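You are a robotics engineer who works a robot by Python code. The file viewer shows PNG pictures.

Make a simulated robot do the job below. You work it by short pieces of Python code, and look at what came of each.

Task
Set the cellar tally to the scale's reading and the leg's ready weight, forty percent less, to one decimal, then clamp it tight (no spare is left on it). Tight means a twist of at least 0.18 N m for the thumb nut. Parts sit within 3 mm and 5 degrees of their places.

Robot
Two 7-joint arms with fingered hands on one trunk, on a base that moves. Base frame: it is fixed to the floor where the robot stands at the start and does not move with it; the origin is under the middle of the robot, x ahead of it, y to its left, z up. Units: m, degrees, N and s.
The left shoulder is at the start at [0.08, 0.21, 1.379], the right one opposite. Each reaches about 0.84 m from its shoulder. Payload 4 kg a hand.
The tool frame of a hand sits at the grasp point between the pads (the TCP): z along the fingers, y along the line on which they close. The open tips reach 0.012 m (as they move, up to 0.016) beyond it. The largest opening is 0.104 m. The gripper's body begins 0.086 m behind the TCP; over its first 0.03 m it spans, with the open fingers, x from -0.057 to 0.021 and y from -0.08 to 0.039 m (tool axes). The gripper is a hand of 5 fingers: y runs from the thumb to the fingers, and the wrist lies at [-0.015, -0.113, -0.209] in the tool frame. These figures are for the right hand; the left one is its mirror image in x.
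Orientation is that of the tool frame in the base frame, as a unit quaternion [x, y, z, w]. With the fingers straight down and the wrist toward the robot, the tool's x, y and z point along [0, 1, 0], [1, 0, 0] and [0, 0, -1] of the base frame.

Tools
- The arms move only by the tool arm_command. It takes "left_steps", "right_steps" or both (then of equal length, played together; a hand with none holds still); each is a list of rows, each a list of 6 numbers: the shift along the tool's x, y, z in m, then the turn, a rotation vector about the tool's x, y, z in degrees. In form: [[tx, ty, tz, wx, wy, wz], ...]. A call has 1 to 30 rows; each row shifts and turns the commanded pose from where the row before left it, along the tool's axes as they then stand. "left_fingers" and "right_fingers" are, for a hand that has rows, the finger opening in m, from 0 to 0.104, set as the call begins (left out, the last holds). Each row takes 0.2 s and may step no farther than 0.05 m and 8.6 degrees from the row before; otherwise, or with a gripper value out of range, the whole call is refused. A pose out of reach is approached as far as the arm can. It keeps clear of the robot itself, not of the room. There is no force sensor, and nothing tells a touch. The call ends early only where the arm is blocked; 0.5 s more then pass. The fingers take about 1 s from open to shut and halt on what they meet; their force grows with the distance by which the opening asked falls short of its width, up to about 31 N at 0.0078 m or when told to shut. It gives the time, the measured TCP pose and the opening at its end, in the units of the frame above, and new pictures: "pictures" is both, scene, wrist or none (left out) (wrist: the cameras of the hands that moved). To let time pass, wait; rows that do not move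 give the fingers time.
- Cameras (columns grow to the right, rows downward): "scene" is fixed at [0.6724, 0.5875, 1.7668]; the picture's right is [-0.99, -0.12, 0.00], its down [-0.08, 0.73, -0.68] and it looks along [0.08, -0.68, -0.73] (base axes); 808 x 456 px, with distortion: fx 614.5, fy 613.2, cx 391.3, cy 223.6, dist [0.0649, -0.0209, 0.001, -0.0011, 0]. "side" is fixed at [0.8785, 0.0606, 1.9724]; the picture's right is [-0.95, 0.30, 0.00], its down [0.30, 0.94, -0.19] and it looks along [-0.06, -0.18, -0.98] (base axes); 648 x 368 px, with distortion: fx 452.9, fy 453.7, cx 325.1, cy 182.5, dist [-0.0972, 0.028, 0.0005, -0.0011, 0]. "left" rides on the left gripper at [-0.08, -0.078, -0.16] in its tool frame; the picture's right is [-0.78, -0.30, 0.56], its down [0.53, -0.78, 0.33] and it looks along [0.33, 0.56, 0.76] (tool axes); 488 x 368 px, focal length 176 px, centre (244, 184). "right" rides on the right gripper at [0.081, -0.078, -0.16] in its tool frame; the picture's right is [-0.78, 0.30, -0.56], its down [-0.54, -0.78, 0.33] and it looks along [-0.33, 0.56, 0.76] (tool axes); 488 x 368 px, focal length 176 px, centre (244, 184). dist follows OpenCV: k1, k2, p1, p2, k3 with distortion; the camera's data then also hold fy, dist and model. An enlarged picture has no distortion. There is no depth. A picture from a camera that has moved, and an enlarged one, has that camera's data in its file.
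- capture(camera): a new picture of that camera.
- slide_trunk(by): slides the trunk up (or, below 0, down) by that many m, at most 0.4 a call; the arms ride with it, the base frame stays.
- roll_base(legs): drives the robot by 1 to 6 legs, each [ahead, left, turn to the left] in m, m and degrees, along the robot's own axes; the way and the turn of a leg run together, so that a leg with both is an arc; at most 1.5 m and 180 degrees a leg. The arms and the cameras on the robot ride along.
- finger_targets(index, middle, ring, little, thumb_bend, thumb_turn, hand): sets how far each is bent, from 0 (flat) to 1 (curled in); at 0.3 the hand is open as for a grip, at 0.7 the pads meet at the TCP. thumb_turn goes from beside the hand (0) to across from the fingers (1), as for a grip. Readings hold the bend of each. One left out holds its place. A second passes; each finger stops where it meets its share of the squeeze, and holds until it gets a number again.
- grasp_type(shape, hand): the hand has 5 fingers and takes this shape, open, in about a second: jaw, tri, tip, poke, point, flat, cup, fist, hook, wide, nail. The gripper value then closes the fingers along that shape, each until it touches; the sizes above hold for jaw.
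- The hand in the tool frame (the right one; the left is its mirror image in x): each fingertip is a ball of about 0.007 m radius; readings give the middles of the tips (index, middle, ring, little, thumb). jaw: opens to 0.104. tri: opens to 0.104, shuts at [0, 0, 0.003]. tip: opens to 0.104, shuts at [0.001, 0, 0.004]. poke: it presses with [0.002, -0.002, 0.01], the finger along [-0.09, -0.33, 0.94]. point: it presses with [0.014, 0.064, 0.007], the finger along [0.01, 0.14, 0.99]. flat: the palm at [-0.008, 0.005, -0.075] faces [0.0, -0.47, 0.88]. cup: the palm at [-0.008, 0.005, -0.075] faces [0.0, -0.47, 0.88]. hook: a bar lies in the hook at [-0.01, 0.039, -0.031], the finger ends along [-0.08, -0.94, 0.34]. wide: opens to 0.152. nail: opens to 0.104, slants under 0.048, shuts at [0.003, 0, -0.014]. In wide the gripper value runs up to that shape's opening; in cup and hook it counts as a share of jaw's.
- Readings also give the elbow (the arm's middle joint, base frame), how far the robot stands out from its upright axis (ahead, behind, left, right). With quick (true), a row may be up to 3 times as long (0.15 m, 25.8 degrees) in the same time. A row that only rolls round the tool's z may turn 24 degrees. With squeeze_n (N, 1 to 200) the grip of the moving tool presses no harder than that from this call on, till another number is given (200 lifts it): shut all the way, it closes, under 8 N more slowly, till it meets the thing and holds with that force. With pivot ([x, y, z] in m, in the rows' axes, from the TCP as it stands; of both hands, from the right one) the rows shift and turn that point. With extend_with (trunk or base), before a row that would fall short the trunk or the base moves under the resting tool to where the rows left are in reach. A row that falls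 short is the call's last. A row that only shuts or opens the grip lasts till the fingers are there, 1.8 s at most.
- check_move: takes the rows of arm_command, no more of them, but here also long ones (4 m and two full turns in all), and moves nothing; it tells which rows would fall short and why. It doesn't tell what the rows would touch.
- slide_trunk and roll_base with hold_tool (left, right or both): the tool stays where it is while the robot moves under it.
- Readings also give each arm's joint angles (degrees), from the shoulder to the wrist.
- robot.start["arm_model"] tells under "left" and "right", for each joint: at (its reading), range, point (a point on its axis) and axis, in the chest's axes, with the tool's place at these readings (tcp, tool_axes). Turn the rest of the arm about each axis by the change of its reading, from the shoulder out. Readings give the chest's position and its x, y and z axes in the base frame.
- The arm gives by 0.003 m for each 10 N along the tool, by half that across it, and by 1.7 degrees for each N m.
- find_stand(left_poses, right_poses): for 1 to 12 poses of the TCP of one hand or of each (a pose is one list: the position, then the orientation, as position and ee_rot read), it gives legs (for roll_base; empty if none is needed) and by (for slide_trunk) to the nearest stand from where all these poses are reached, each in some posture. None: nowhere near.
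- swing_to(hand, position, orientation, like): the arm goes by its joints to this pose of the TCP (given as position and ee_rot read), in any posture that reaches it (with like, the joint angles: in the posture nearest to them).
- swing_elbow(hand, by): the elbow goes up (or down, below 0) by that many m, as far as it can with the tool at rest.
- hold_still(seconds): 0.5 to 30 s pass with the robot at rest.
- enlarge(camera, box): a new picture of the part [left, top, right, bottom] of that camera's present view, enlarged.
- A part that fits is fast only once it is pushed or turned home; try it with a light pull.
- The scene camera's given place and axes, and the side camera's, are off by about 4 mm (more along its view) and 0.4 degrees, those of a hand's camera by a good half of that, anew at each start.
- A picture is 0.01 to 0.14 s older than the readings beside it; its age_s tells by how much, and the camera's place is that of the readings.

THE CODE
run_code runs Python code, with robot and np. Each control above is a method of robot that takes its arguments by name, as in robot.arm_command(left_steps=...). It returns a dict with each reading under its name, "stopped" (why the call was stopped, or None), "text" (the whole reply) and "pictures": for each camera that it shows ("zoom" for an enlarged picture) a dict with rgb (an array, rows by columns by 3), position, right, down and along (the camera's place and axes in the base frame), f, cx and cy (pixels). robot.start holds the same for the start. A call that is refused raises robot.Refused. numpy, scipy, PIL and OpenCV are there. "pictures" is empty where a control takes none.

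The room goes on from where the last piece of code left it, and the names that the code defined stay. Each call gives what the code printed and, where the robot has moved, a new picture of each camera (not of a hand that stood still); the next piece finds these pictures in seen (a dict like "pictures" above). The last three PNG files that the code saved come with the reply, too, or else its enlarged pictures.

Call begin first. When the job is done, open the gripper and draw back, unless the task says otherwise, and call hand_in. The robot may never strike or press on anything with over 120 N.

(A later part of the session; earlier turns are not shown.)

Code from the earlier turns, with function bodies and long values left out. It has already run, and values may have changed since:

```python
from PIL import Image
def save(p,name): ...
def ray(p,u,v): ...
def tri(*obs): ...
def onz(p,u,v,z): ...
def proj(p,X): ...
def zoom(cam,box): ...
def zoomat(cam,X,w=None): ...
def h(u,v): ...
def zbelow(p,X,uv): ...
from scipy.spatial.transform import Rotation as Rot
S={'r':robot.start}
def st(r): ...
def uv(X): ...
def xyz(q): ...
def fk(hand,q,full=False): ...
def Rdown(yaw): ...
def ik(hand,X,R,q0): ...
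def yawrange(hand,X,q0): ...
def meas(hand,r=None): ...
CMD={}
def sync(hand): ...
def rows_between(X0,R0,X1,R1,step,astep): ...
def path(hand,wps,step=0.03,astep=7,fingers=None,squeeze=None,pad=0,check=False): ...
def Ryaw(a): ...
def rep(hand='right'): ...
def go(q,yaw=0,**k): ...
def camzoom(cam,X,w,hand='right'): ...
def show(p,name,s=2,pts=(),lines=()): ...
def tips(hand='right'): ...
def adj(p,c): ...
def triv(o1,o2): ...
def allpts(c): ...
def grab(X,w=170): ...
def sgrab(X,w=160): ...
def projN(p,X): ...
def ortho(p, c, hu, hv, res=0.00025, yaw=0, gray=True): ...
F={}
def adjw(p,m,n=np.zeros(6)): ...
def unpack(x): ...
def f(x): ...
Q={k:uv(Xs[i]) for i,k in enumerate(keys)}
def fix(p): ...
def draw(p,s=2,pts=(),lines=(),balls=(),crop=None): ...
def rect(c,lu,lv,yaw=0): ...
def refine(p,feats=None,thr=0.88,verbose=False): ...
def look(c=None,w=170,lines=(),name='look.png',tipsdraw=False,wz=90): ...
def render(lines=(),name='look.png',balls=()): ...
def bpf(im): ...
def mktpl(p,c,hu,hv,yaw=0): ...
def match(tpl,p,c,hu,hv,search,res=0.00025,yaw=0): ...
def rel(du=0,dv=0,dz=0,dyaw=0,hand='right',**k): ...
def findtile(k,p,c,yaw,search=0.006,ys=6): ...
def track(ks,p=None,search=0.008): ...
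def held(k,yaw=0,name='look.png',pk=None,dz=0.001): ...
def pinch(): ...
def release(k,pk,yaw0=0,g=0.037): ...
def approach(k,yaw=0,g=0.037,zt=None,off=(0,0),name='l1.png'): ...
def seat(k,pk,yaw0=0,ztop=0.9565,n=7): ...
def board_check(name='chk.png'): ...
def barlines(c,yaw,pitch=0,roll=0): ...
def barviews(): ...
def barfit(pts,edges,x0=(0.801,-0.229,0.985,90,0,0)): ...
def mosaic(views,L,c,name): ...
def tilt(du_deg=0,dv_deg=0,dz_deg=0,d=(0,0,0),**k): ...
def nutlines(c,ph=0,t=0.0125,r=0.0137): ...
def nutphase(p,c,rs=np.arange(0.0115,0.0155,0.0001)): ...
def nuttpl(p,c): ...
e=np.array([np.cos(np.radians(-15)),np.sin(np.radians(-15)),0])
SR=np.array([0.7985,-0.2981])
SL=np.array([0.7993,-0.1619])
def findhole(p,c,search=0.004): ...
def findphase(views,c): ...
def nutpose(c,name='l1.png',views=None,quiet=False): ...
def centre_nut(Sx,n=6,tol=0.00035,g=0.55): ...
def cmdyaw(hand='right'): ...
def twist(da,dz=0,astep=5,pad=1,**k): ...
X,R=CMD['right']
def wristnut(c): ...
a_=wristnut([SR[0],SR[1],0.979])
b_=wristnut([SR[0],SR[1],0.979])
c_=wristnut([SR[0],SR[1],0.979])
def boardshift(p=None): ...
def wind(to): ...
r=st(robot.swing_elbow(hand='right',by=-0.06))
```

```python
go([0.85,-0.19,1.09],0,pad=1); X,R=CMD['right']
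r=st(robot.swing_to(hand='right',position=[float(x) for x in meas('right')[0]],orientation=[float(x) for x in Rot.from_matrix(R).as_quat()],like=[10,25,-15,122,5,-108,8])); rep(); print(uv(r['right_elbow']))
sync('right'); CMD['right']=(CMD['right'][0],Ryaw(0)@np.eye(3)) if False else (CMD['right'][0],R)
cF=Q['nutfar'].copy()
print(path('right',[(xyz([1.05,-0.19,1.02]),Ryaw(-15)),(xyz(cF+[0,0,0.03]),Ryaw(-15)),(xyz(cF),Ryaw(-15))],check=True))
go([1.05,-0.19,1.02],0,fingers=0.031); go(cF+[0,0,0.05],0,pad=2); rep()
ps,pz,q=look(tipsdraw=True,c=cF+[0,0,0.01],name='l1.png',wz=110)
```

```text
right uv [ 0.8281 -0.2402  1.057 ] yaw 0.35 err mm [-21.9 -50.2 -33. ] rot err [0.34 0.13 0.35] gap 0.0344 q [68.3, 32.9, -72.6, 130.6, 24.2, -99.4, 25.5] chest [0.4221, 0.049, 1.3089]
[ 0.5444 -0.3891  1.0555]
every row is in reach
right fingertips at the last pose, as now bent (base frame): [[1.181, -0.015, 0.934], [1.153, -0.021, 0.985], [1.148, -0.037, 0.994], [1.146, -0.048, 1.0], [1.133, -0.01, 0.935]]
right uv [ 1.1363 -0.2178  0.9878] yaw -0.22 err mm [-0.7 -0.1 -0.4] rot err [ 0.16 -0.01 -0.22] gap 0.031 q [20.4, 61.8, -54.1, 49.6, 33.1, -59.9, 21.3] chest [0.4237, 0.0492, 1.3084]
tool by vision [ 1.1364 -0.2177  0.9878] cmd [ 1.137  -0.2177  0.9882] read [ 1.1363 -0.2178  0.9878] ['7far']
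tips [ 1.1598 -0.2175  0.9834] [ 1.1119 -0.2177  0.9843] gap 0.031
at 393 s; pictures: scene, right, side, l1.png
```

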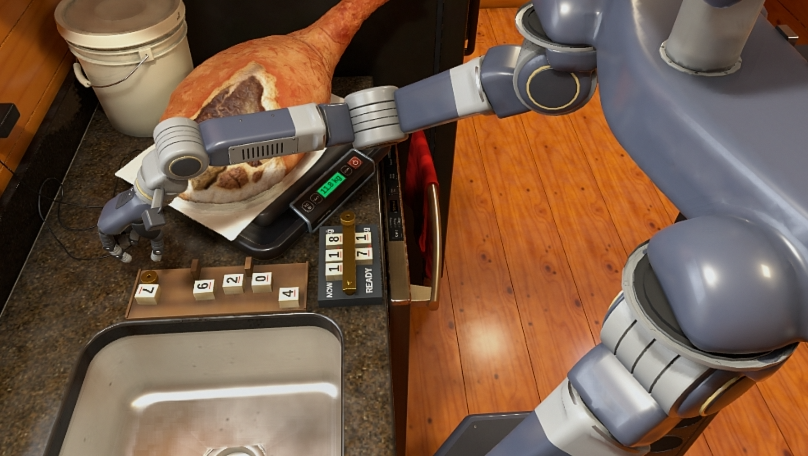

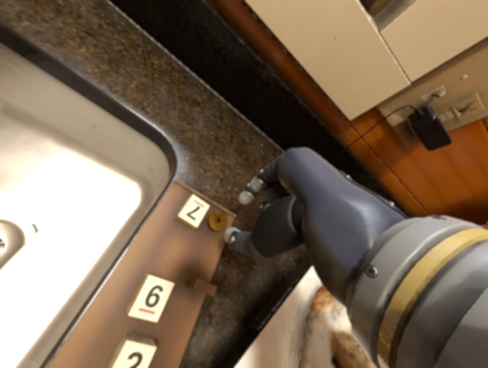

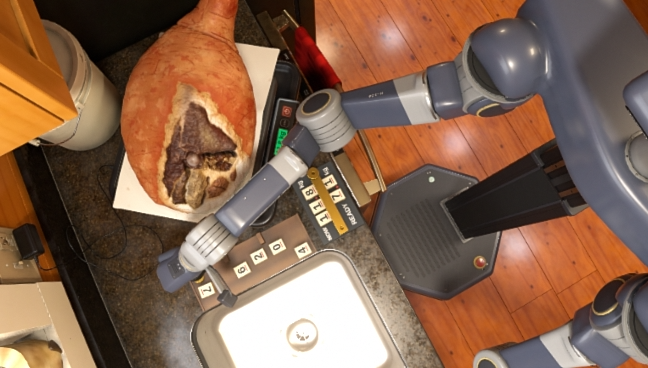

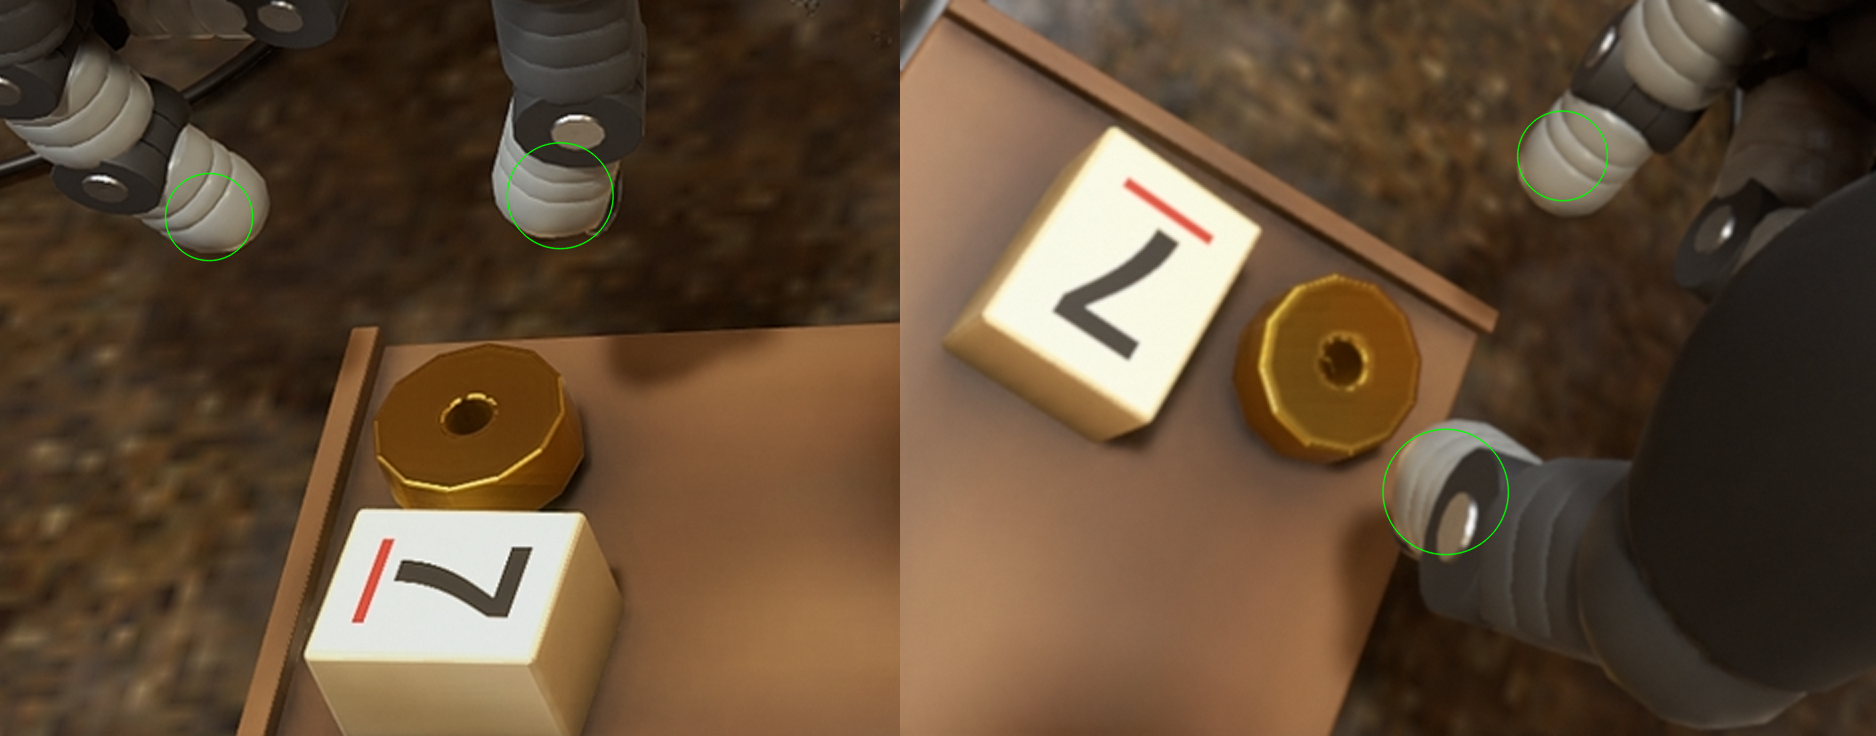

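```python
_path=path
def path(hand,wps,**k):
    r=_path(hand,wps,**k)
    if not k.get('check'):
        e_=np.linalg.norm(meas(hand)[0]-CMD[hand][0])
        if e_>0.009 or 'as far as' in r['text']:
            print('WARNING short by',round(e_,4),[l for l in r['text'].split('\n') if 'row' in l]); 
            if e_>0.009: sync(hand); raise RuntimeError('short')
    return r
go(cF-0.001*e+[0,0.0005,0.02],-15,step=0.008,pad=2); print(uv(S['r']['right_elbow']))
ps,pz,q=look(tipsdraw=True,c=cF+[0,0,0.004],name='l1.png'); Xv=uv(q['tool'][0]); d=cF-0.001*e+[0,0.0005,0]-Xv
rel(d[0],d[1],0,pad=1); rel(0,0,0.9425-Xv[2],step=0.003,pad=1); rep()
rel(*(-0.007*e),step=0.002); rel(*(-0.004*e+[0,0,-0.002]),step=0.002); rel(*(0.001*e+[0,0,-0.002]),pad=2); rep()
ps,pz,q=look(tipsdraw=True,c=cF-0.009*e,name='l2.png'); nutpose(cF-0.009*e,name='l3.png',views=(ps,pz))
```

```text
[ 0.7448 -0.3247  1.1515]
tool by vision [ 1.1363 -0.2164  0.9588] cmd [ 1.136  -0.2169  0.9582] read [ 1.1361 -0.2168  0.9589] ['7far']
tips [ 1.1589 -0.2223  0.9544] [ 1.1126 -0.2101  0.9554] gap 0.031
right uv [ 1.1358 -0.2161  0.9423] yaw -15.14 err mm [-0.1  1.3  0.5] rot err [ 0.19  0.12 -0.14] gap 0.031 q [16.0, 59.4, -56.6, 44.7, 22.1, -59.1, 42.6] chest [0.4246, 0.0484, 1.3098]
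right uv [ 1.1249 -0.2128  0.9369] yaw -15.14 err mm [-1.3  2.1 -0.9] rot err [ 0.19  0.12 -0.14] gap 0.031 q [17.1, 57.7, -57.0, 47.6, 20.8, -60.0, 43.7] chest [0.4246, 0.0484, 1.3098]
tool by vision [ 1.1249 -0.2123  0.9368] cmd [ 1.1262 -0.2148  0.9378] read [ 1.1249 -0.2128  0.9369] ['7far']
tips [ 1.1476 -0.2182  0.9323] [ 1.1012 -0.2059  0.9333] gap 0.031
nut top [ 1.1282 -0.2137  0.9393] miss 0.0 sc 0.88 0.88 flat 18.0 in tool mm [-0.5  3.5 -2.5] toSR [-329.7  -84.4] toSL [-328.9   51.8]
at 400 s; pictures: scene, right, side, l1.png, l2.png, l3.png
```

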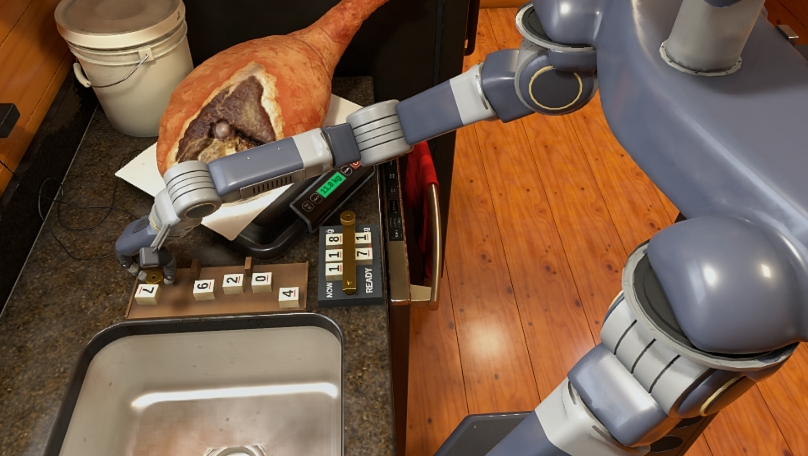

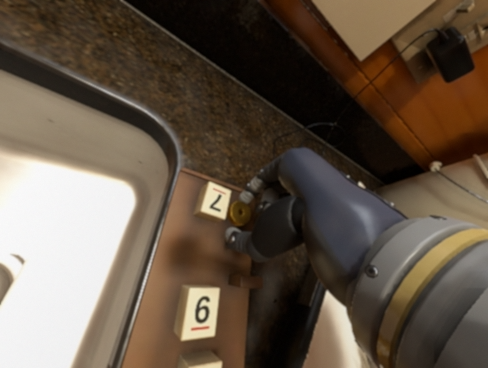

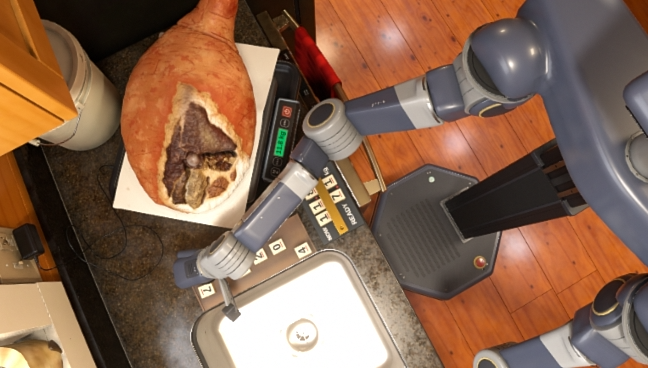

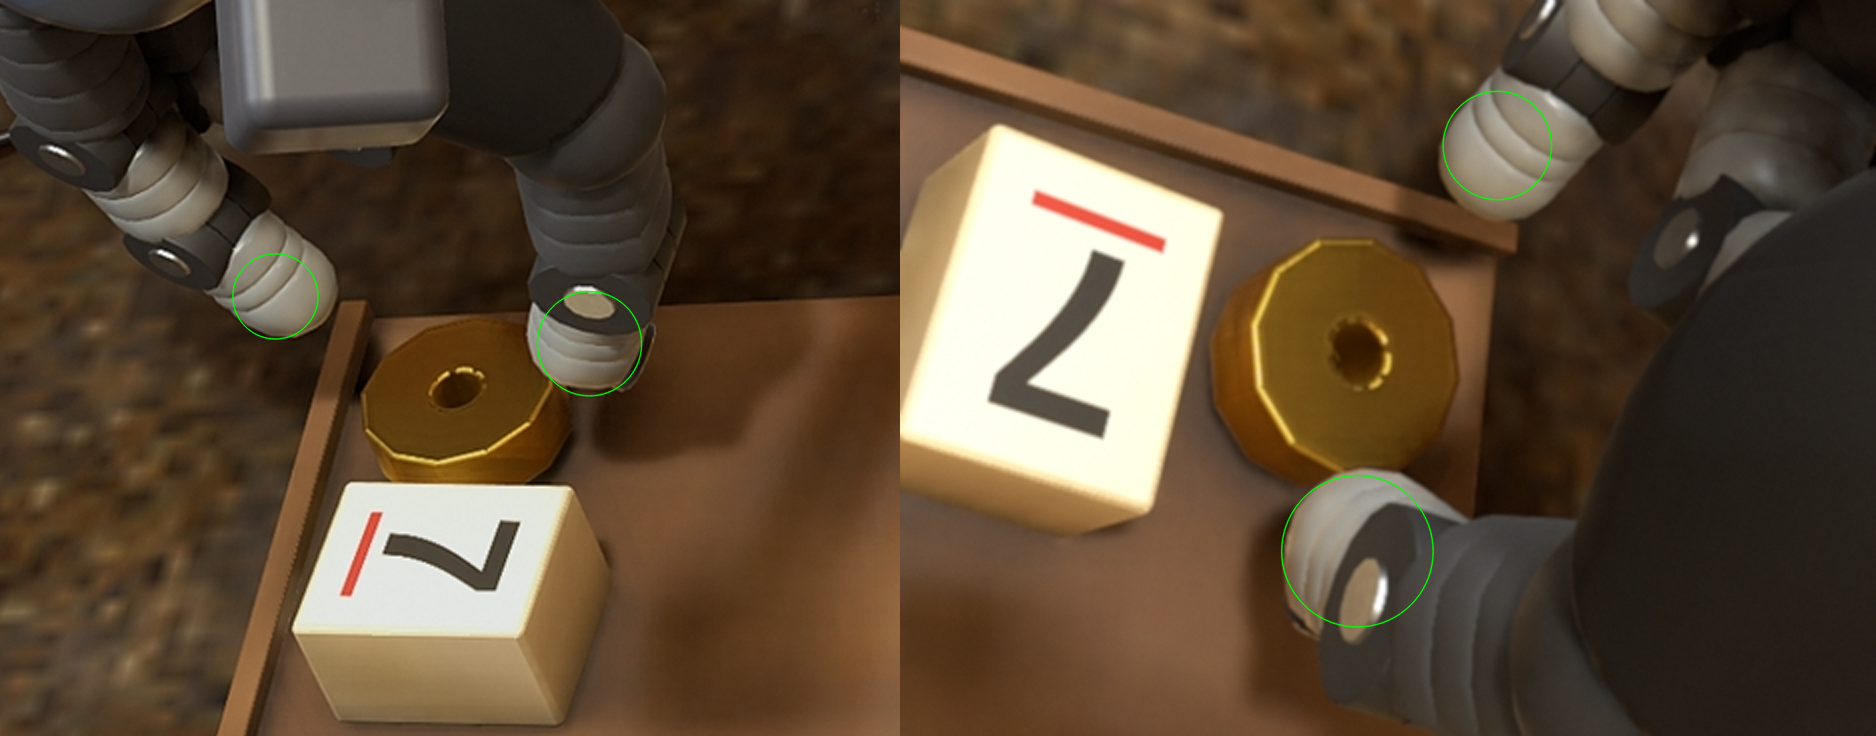

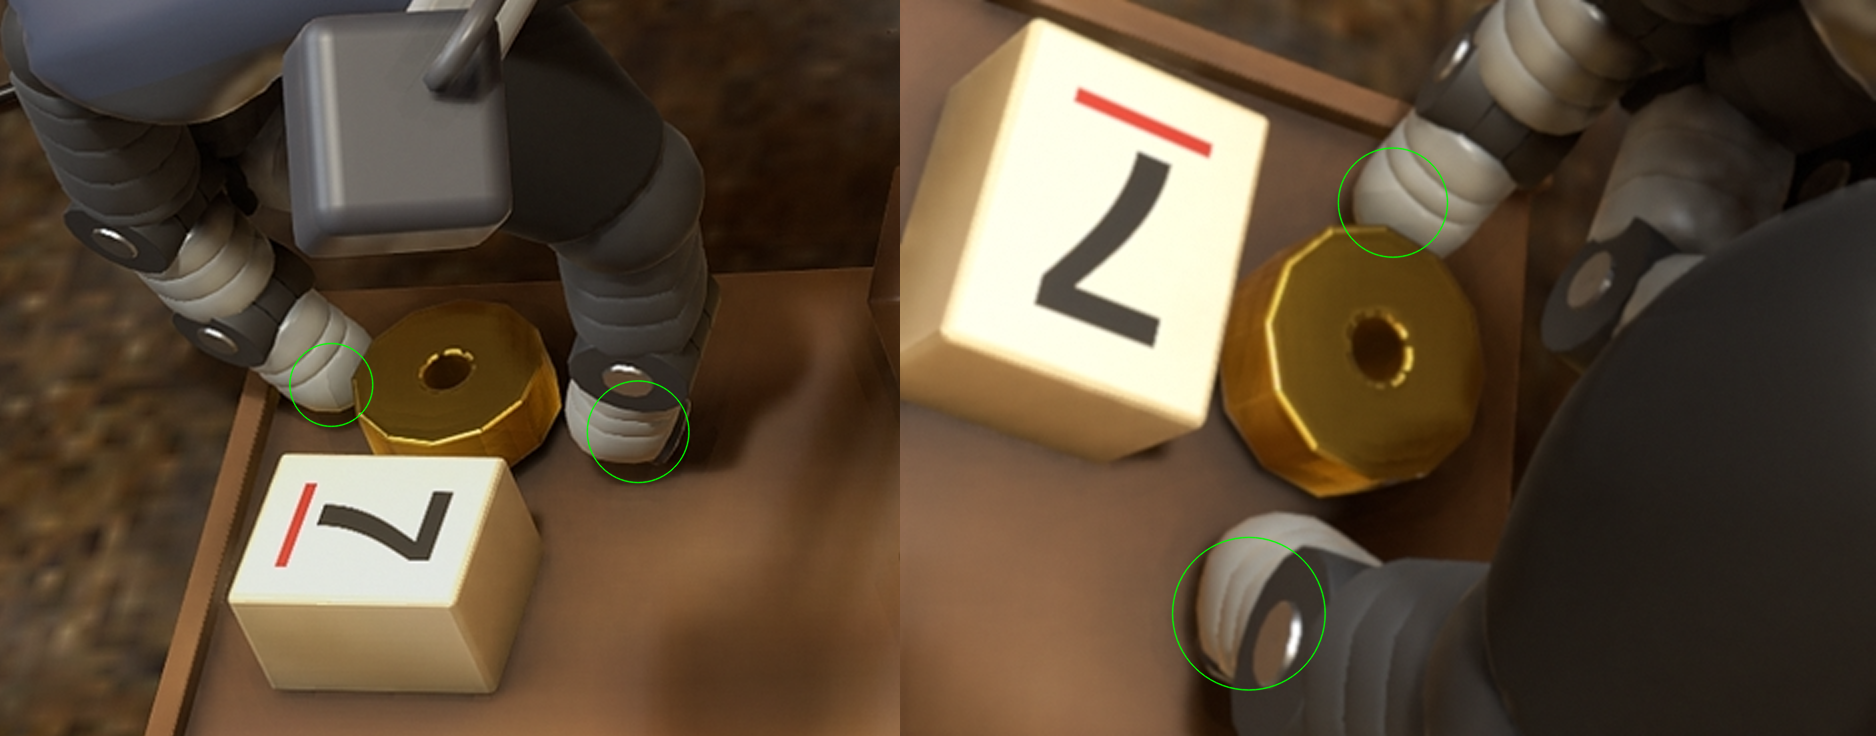

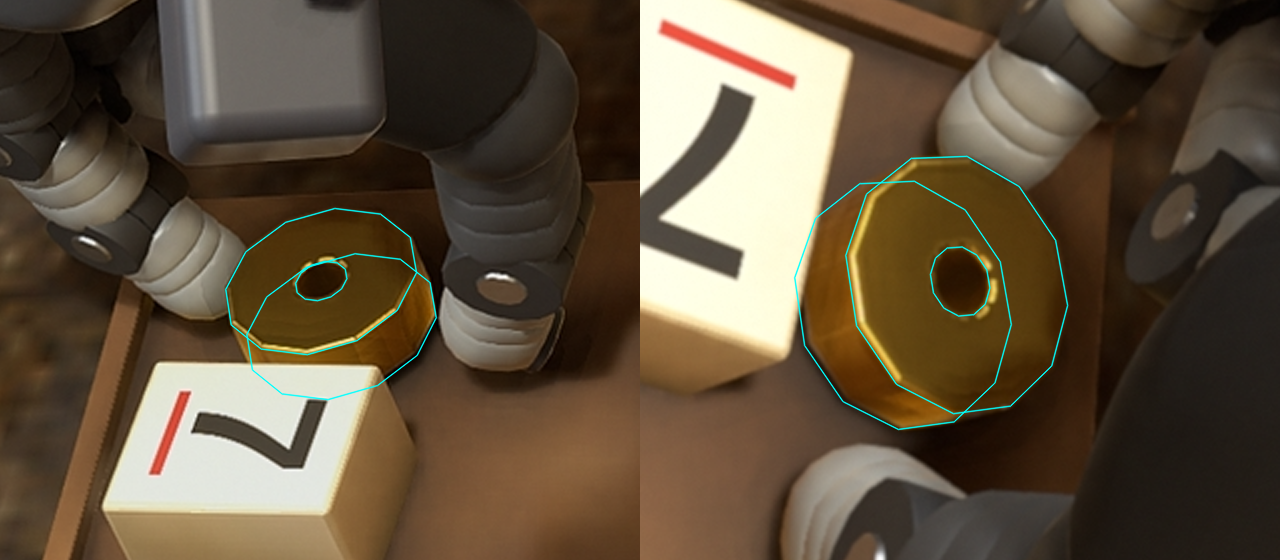

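```python
rel(*(0.0015*e+[0,0,0.0005]),pad=2); rel(fingers=0.0,squeeze=10,pad=5); rep()
rel(0,0,0.015,step=0.004); rel(0,0,0.05,step=0.015)
go([0.95,-0.19,1.005],0,step=0.025); go([SL[0],SL[1],1.005],15,step=0.02); go([SL[0],SL[1],0.990],15,step=0.005,pad=2); rep()
# re-register the board
def regboard(p=None,verbose=True):
    global SR,SL
    p=p or fix(sgrab([0.79,-0.23,0.94],150)); A=[];Bq=[]
    for k in ['NO','W','RE','DY','kg1','kg2','1a','1b','8','7near','1c']:
        f_=F[k]; c,s_=match(f_['tpl'],p,f_['c'],f_['hu'],f_['hv'],0.005,yaw=f_['yaw'])
        if s_>0.88: A.append(f_['c'][:2].copy()); Bq.append(c[:2])
    A,Bq=np.array(A),np.array(Bq)
    if len(A)<3: print('too few',len(A)); return None
    a0,b0=A.mean(0),Bq.mean(0); Hm=(A-a0).T@(Bq-b0); ang=np.arctan2(Hm[0,1]-Hm[1,0],Hm[0,0]+Hm[1,1]); R2=np.array([[np.cos(ang),-np.sin(ang)],[np.sin(ang),np.cos(ang)]])
    T_=lambda x: R2@(x-a0)+b0
    res=np.abs(np.array([T_(x) for x in A])-Bq).max()
    for k in ['NO','W','RE','DY','kg1','kg2','1a','1b','8','7near','1c']: F[k]['c'][:2]=T_(F[k]['c'][:2]); F[k]['yaw']+=np.degrees(ang)
    SR,SL=T_(SR),T_(SL); S['byaw']=S.get('byaw',0)+np.degrees(ang)
    if verbose: print('board n',len(A),'res mm',round(res*1000,2),'turn',round(S['byaw'],2),'SR',SR,'SL',SL)
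regboard(fix(camzoom('side',xyz([0.80,-0.235,0.95]),150))); regboard()
nutpose([SL[0],SL[1],0.990])
```

```text
right uv [ 1.1279 -0.2142  0.939 ] yaw -15.14 err mm [0.3 1.  0.7] rot err [ 0.19  0.12 -0.14] gap 0.022 q [16.8, 58.1, -56.8, 46.9, 21.1, -59.8, 43.3] chest [0.4246, 0.0484, 1.3098]
right uv [ 0.7994 -0.1621  0.9905] yaw 15.12 err mm [ 0.1 -0.2  0.5] rot err [-0.01  0.16  0.12] gap 0.0212 q [82.5, 27.7, -105.9, 129.5, 15.0, -83.8, 22.9] chest [0.4214, 0.0479, 1.3093]
board n 4 res mm 0.08 turn 0.49 SR [ 0.7995 -0.2986] SL [ 0.7991 -0.1624]
board n 3 res mm 0.01 turn 0.46 SR [ 0.7995 -0.2986] SL [ 0.7992 -0.1624]
nut top [ 0.7983 -0.1605  0.9893] miss 0.24 sc 0.74 0.81 flat 21.5 in tool mm [ 0.7 -1.8  1.2] toSR [   1.2 -138. ] toSL [ 0.9 -1.8]
at 410 s; pictures: scene, right, side, l1.png
```

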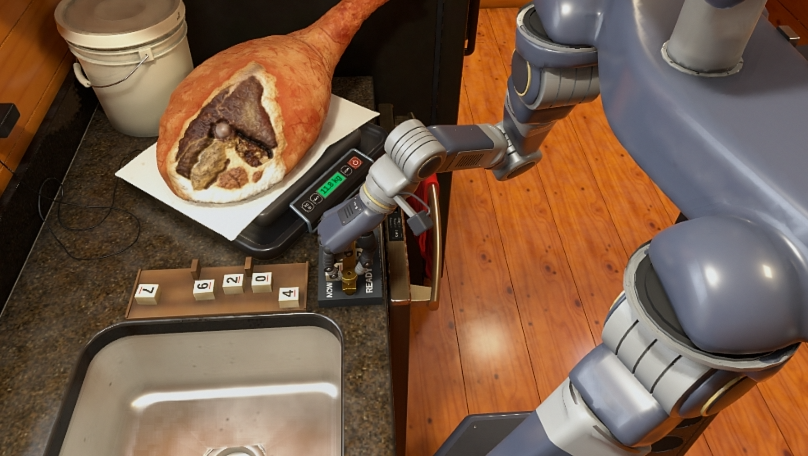

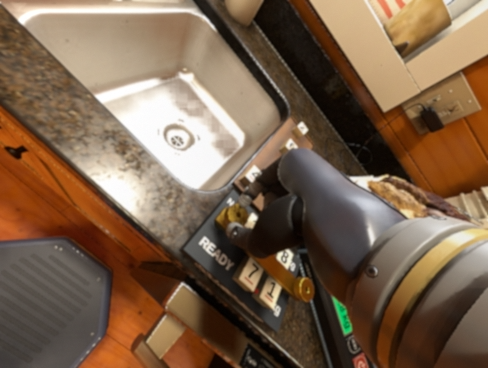

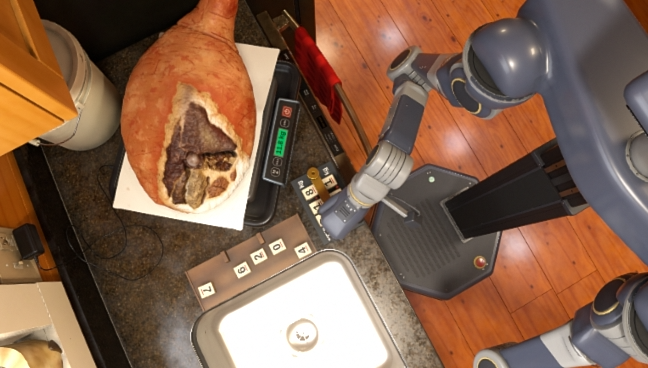

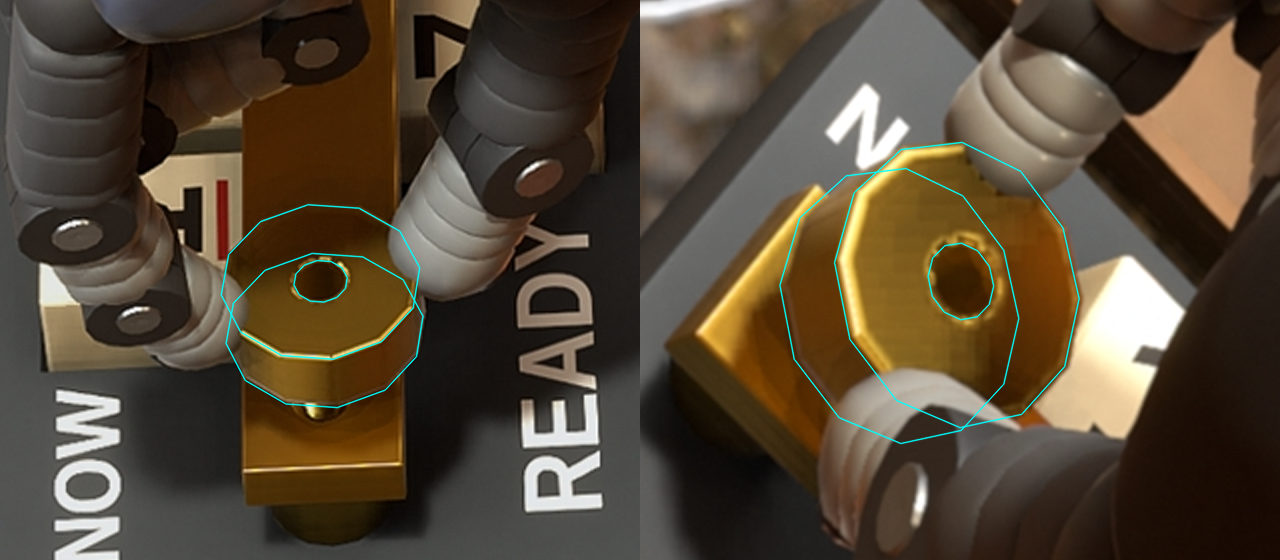

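```python
rel(0.0007,-0.0014,-0.0075,step=0.002,pad=2); nutpose([SL[0],SL[1],0.982]); centre_nut(SL)
for i in range(3):
    rel(0,0,-0.0015,pad=2); rep(); nutpose(S['nut'][0]-[0,0,0.001],name='l1.png')
```

```text
nut top [ 0.7994 -0.1624  0.9808] miss 0.0 sc 0.7 0.76 flat 21.5 in tool mm [1.9 0.1 3.3] toSR [   0.1 -136.1] toSL [-0.2  0.1]
right uv [ 0.7998 -0.1624  0.9822] yaw 14.96 err mm [-0.2  0.9  1.2] rot err [ 0.16  0.17 -0.04] gap 0.0211 q [85.1, 28.6, -109.4, 128.5, 14.6, -81.1, 23.5] chest [0.4229, 0.0485, 1.3077]
nut top [ 0.7993 -0.1625  0.9793] miss 0.0 sc 0.67 0.71 flat 21.0 in tool mm [0.1 1.3 2.7] toSR [   0.2 -136. ] toSL [-0.1  0.2]
right uv [ 0.8021 -0.1627  0.9805] yaw 15.02 err mm [2.1 0.6 1. ] rot err [0.16 0.01 0.02] gap 0.0205 q [85.2, 28.7, -109.4, 128.3, 14.7, -80.8, 23.4] chest [0.4225, 0.0487, 1.3078]
nut top [ 0.7993 -0.1626  0.9792] miss 0.0 sc 0.67 0.7 flat 21.0 in tool mm [ 0.2 -2.9  1.1] toSR [   0.3 -136. ] toSL [-0.   0.2]
right uv [ 0.8019 -0.1627  0.9801] yaw 15.02 err mm [1.9 0.6 2.1] rot err [ 0.25 -0.07  0.02] gap 0.0205 q [85.6, 28.9, -110.0, 128.4, 14.5, -80.4, 23.6] chest [0.4225, 0.0487, 1.3078]
nut top [ 0.7992 -0.1626  0.9791] miss 0.12 sc 0.65 0.68 flat 21.0 in tool mm [-0.2 -3.8  1.1] toSR [   0.3 -136. ] toSL [0.  0.2]
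at 414 s; pictures: scene, right, side, l1.png
```

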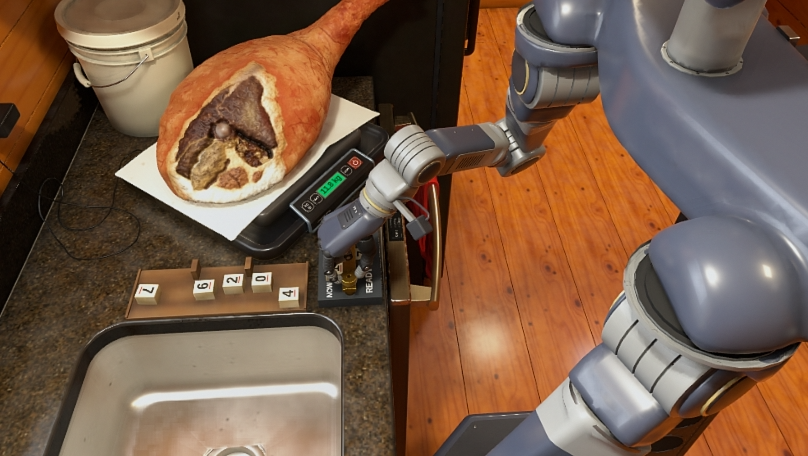

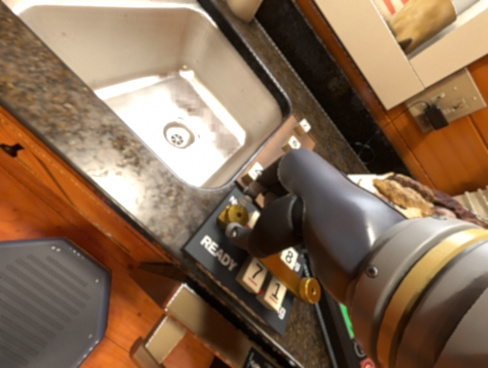

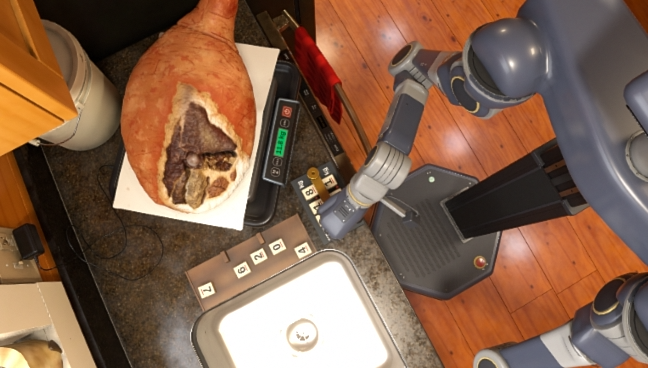

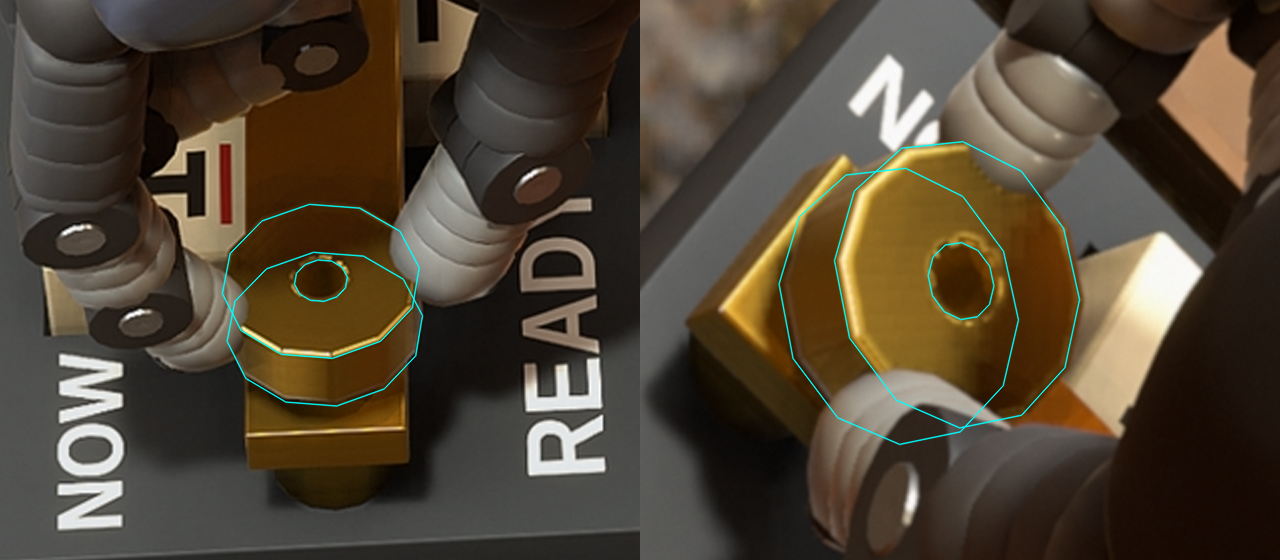

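```python
X,R=CMD['right']; print(path('right',[(X,Ryaw(-75))],check=True).split('\n')[0])
rel(0,0,0.0005)
twist(-45,-0.0001,astep=4); rep(); nutpose(S['nut'][0],name='l1.png')
twist(-45,-0.0001,astep=4); rep()
a_=wristnut([SL[0],SL[1],0.979])
rel(0,0,0.0045,step=0.0015,pad=2); rep(); b_=wristnut([SL[0],SL[1],0.979])
rel(0,0,-0.003,step=0.0015,pad=2); rep(); c_=wristnut([SL[0],SL[1],0.979])
Image.fromarray(np.hstack([a_['rgb'],b_['rgb'],c_['rgb']])).save('l2.png')
```

```text
every row is in reach
right uv [ 0.799  -0.1631  0.9805] yaw -29.74 err mm [-0.4  0.9  2.1] rot err [ 0.2  -0.16  0.26] gap 0.0207 q [74.2, -0.3, -105.0, 123.0, -32.7, -100.8, 48.4] chest [0.4213, 0.049, 1.3087]
nut top [ 0.7993 -0.1633  0.9784] miss 0.0 sc 0.87 0.89 flat 7.5 in tool mm [-0.1  0.8  2.8] toSR [   0.2 -135.3] toSL [-0.1  0.9]
right uv [ 0.7991 -0.1631  0.9803] yaw -75.24 err mm [0.6 1.  2. ] rot err [-0.23  0.1  -0.24] gap 0.0203 q [88.3, -38.4, -102.6, 105.9, -76.8, -98.5, 67.7] chest [0.4219, 0.0484, 1.3097]
wrist-only nut [ 0.7991 -0.1628  0.979 ] 0.83 tool [ 0.7993 -0.1626  0.9801] in tool [-0.2  0.2  1.1] ['W', 'NO']
right uv [ 0.7977 -0.1645  0.9819] yaw -75.13 err mm [-0.8 -0.4 -0.9] rot err [-0.23  0.1  -0.13] gap 0.02 q [87.5, -41.3, -100.0, 106.2, -79.1, -95.9, 66.7] chest [0.4224, 0.0486, 1.3098]
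wrist-only nut [ 0.7993 -0.1627  0.979 ] 0.82 tool [ 0.7968 -0.1632  0.9816] in tool [2.6 0.2 2.6] ['W', 'NO']
right uv [ 0.7988 -0.1637  0.9806] yaw -75.24 err mm [0.4 0.3 0.8] rot err [-0.34 -0.01 -0.24] gap 0.0198 q [87.4, -41.1, -99.8, 106.0, -79.0, -95.7, 67.0] chest [0.4219, 0.0486, 1.31]
wrist-only nut [ 0.7993 -0.1629  0.979 ] 0.83 tool [ 0.798  -0.1637  0.9807] in tool [ 1.5 -0.5  1.6] ['W', 'NO']
at 422 s; pictures: scene, right, side, l1.png, l2.png
```

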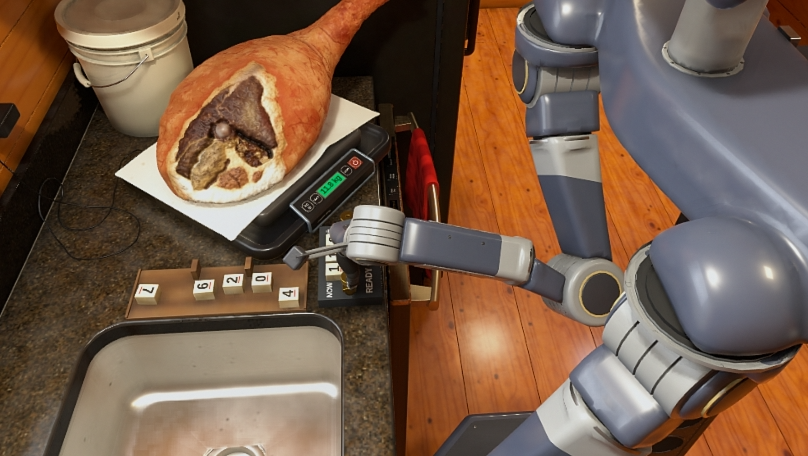

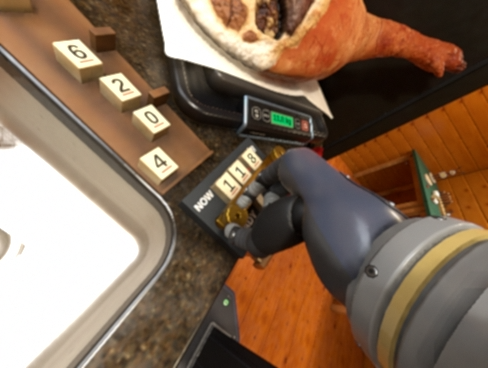

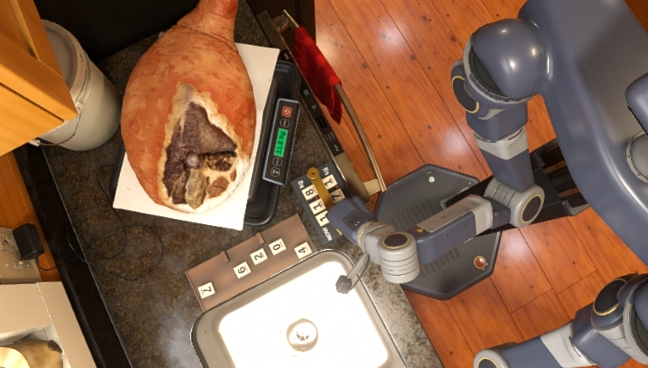

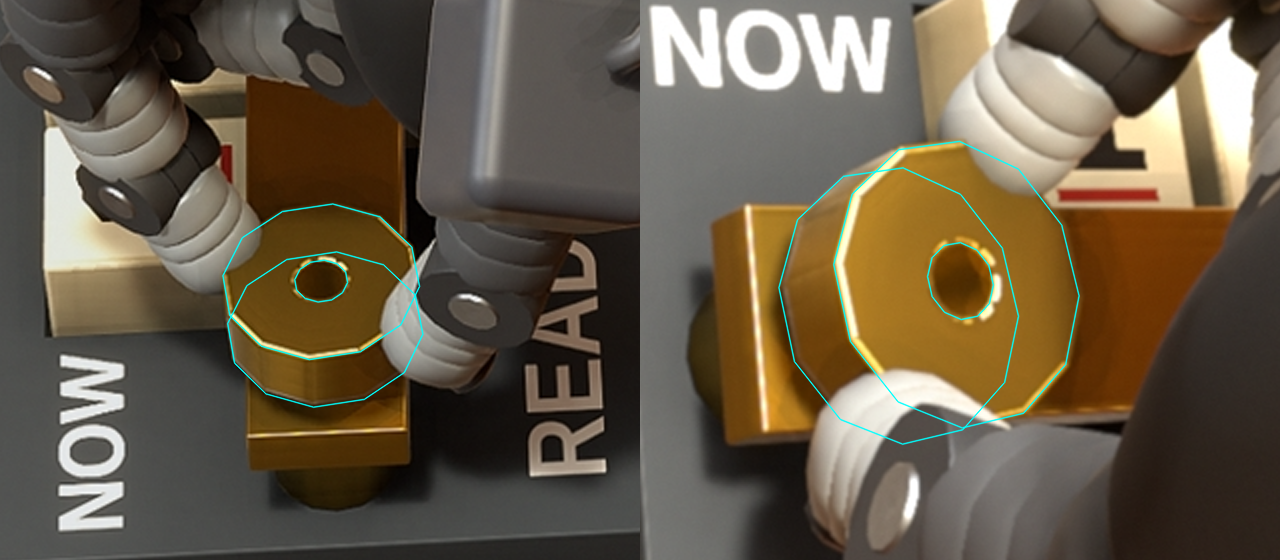

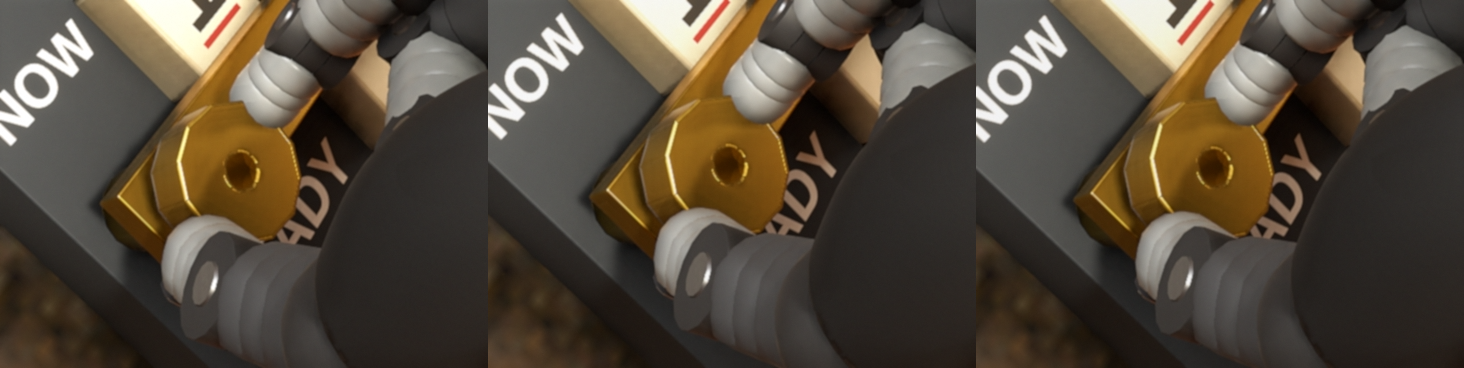

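```python
rel(fingers=0.034,pad=4); rep(); wind(0); rel(pad=1); rep(); nutpose(S['nut'][0]); regboard()
rel(dz=0.04,pad=1); rep()
print(robot.start['arm_model']['right'])
```

```text
right uv [ 0.7989 -0.1638  0.9803] yaw -75.24 err mm [0.5 0.3 0.5] rot err [-0.23  0.1  -0.24] gap 0.0332 q [87.4, -41.1, -99.8, 106.0, -79.0, -95.7, 67.0] chest [0.4219, 0.0485, 1.3099]
right uv [ 0.8003 -0.1649  0.979 ] yaw 0.1 err mm [ 0.5 -1.4 -0.8] rot err [-0.18 -0.15  0.1 ] gap 0.0332 q [55.7, -18.1, -63.2, 128.5, -17.2, -81.4, -2.2] chest [0.4218, 0.0479, 1.3098]
nut top [ 0.7993 -0.1628  0.9788] miss 0.11 sc 0.83 0.9 flat 21.5 in tool mm [ 1.6 -1.7 -0.1] toSR [   0.2 -135.8] toSL [-0.1  0.4]
board n 3 res mm 0.01 turn 0.47 SR [ 0.7995 -0.2986] SL [ 0.7992 -0.1624]
right uv [ 0.8    -0.1652  1.02  ] yaw -0.13 err mm [ 0.1 -1.6  0.2] rot err [ 0.09  0.07 -0.13] gap 0.0332 q [57.3, 4.4, -75.8, 132.4, -7.8, -98.3, 16.8] chest [0.4218, 0.0481, 1.3095]
{'at': [17.27, 40.95, -15.01, 98.35, 11.54, -100.4, 3.46], 'range': [[-107.0, 107.0], [-66.0, 124.0], [-147.0, 147.0], [2.0, 147.0], [-164.0, 164.0], [-115.0, 115.0], [-172.0, 172.0]], 'point': [[0.0765, -0.2097, 0.0703], [0.0767, -0.2097, 0.0003], [0.1332, -0.2272, -0.0675], [0.2495, -0.2687, -0.2385], [0.2994, -0.2593, -0.1546], [0.4367, -0.2473, -0.0041], [0.479, -0.2472, -0.0599]], 'axis': [[0.0024, -0.0002, -1.0], [-0.2968, -0.9549, -0.0005], [0.6277, -0.1947, -0.7537], [-0.1003, -0.9804, 0.1697], [0.6726, 0.0589, 0.7376], [0.0484, -0.9982, 0.0356], [0.6049, 0.001, -0.7963]], 'slides': [False, False, False, False, False, False, False], 'tcp': [0.5509, -0.2321, -0.2129], 'tool_axes': [[-0.0004, 1.0, 0.0009], [1.0, 0.0004, 0.0039], [0.0039, 0.0009, -1.0]]}
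at 429 s; pictures: scene, right, side, l1.png
```

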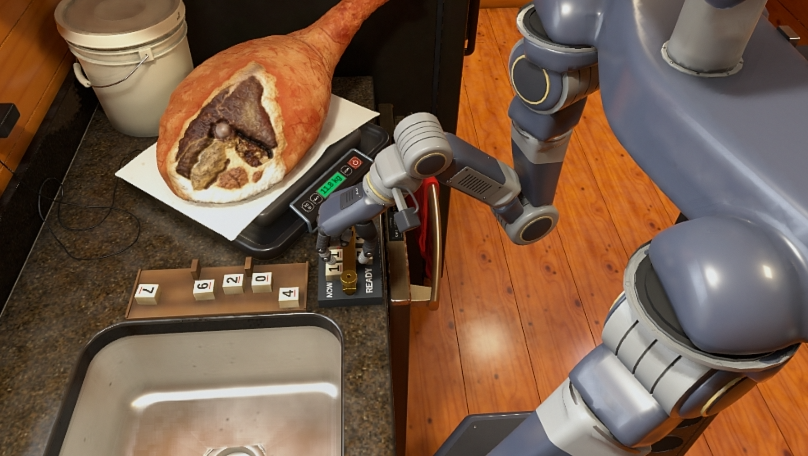

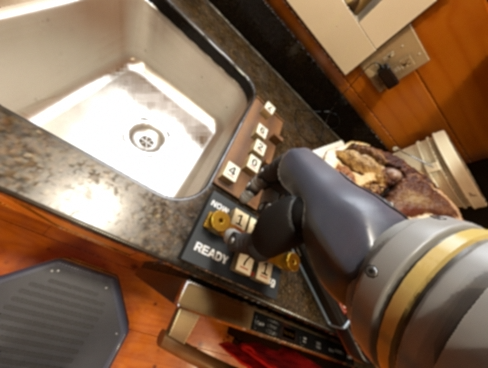

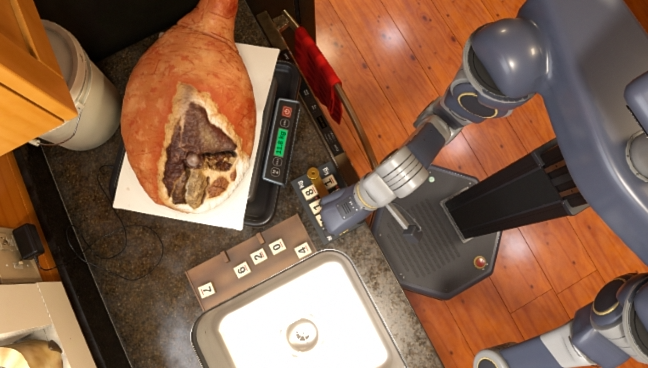

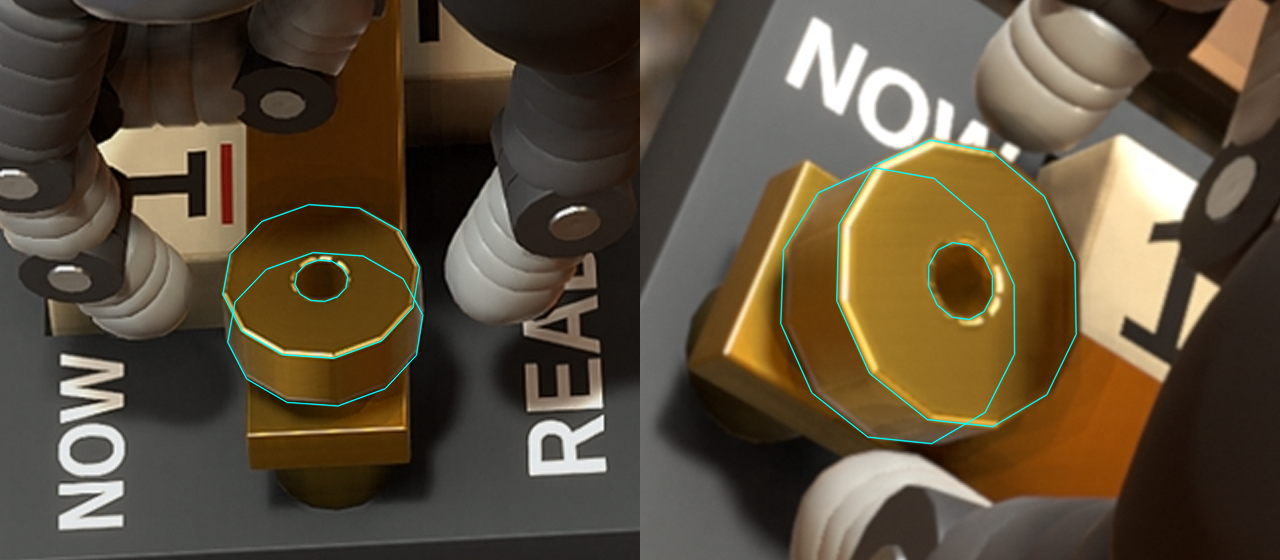

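```python
r=st(robot.slide_trunk(by=0.08)); r=st(robot.roll_base(legs=[[-0.11,0,0]])); sync('right'); sync('left'); rep(); rep('left')
print(r['text'][:1500])
```

```text
right uv [ 0.6914 -0.1662  1.1002] yaw -0.06 err mm [0. 0. 0.] rot err [0. 0. 0.] gap 0.0332 q [57.0, 4.7, -75.6, 132.2, -7.6, -98.2, 17.0] chest [0.3141, 0.0294, 1.3893]
left uv [0.5467 0.4923 1.1718] yaw 62.44 err mm [0. 0. 0.] rot err [0. 0. 0.] gap 0.1038 q [24.2, 35.2, 49.5, 126.7, -18.4, -111.3, -27.7] chest [0.3141, 0.0294, 1.3893]
time: 432.0
left_position: [0.4509, 0.5813, 1.1718]
left_ee_rot: [0.151, 0.989, 0.001, 0.001]
left_finger_gap: 0.1038
left_shape: jaw
left_bend: [0.3, 0.3, 0.3, 0.3, 0.3, 0.97]
left_fingertips: [[-0.0057, 0.0576, 0.0032], [0.0115, 0.0588, 0.0038], [0.0292, 0.0596, -0.0003], [0.043, 0.0569, -0.0186], [-0.0003, -0.0591, 0.0019]]
left_joint angles: [24.2, 35.2, 49.5, 126.7, -18.4, -111.3, -27.7]
left_elbow: [0.494, 0.33, 1.1345]
right_position: [0.7099, -0.0411, 1.1002]
right_ee_rot: [0.642, 0.767, 0.0, -0.001]
right_finger_gap: 0.0332
right_shape: tip
right_bend: [0.56, 0.93, 0.95, 0.96, 0.57, 1.0]
right_fingertips: [[0.0001, 0.0241, 0.0035], [-0.0091, -0.0039, -0.0481], [-0.0252, -0.0065, -0.0547], [-0.0374, -0.0082, -0.0622], [0.0001, -0.0259, 0.0034]]
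right_joint angles: [57.0, 4.7, -75.6, 132.2, -7.6, -98.2, 17.0]
right_elbow: [0.43, -0.1912, 1.091]
trunk travel left (down, up): [-0.764, 0.076]
robot x, y, heading: [0.3125, 0.0285, 10.6]
stands out: [0.424, 0.27, 0.6, 0.298]
chest position: [0.3141, 0.0294, 1.3893]
chest axes: [[0.9827, 0.1851, 0.0001], [-0.1851, 0.9827, -0.0007], [-0.0002, 0.0007, 1.0]]
at 432 s; pictures: scene, right, left, side
```

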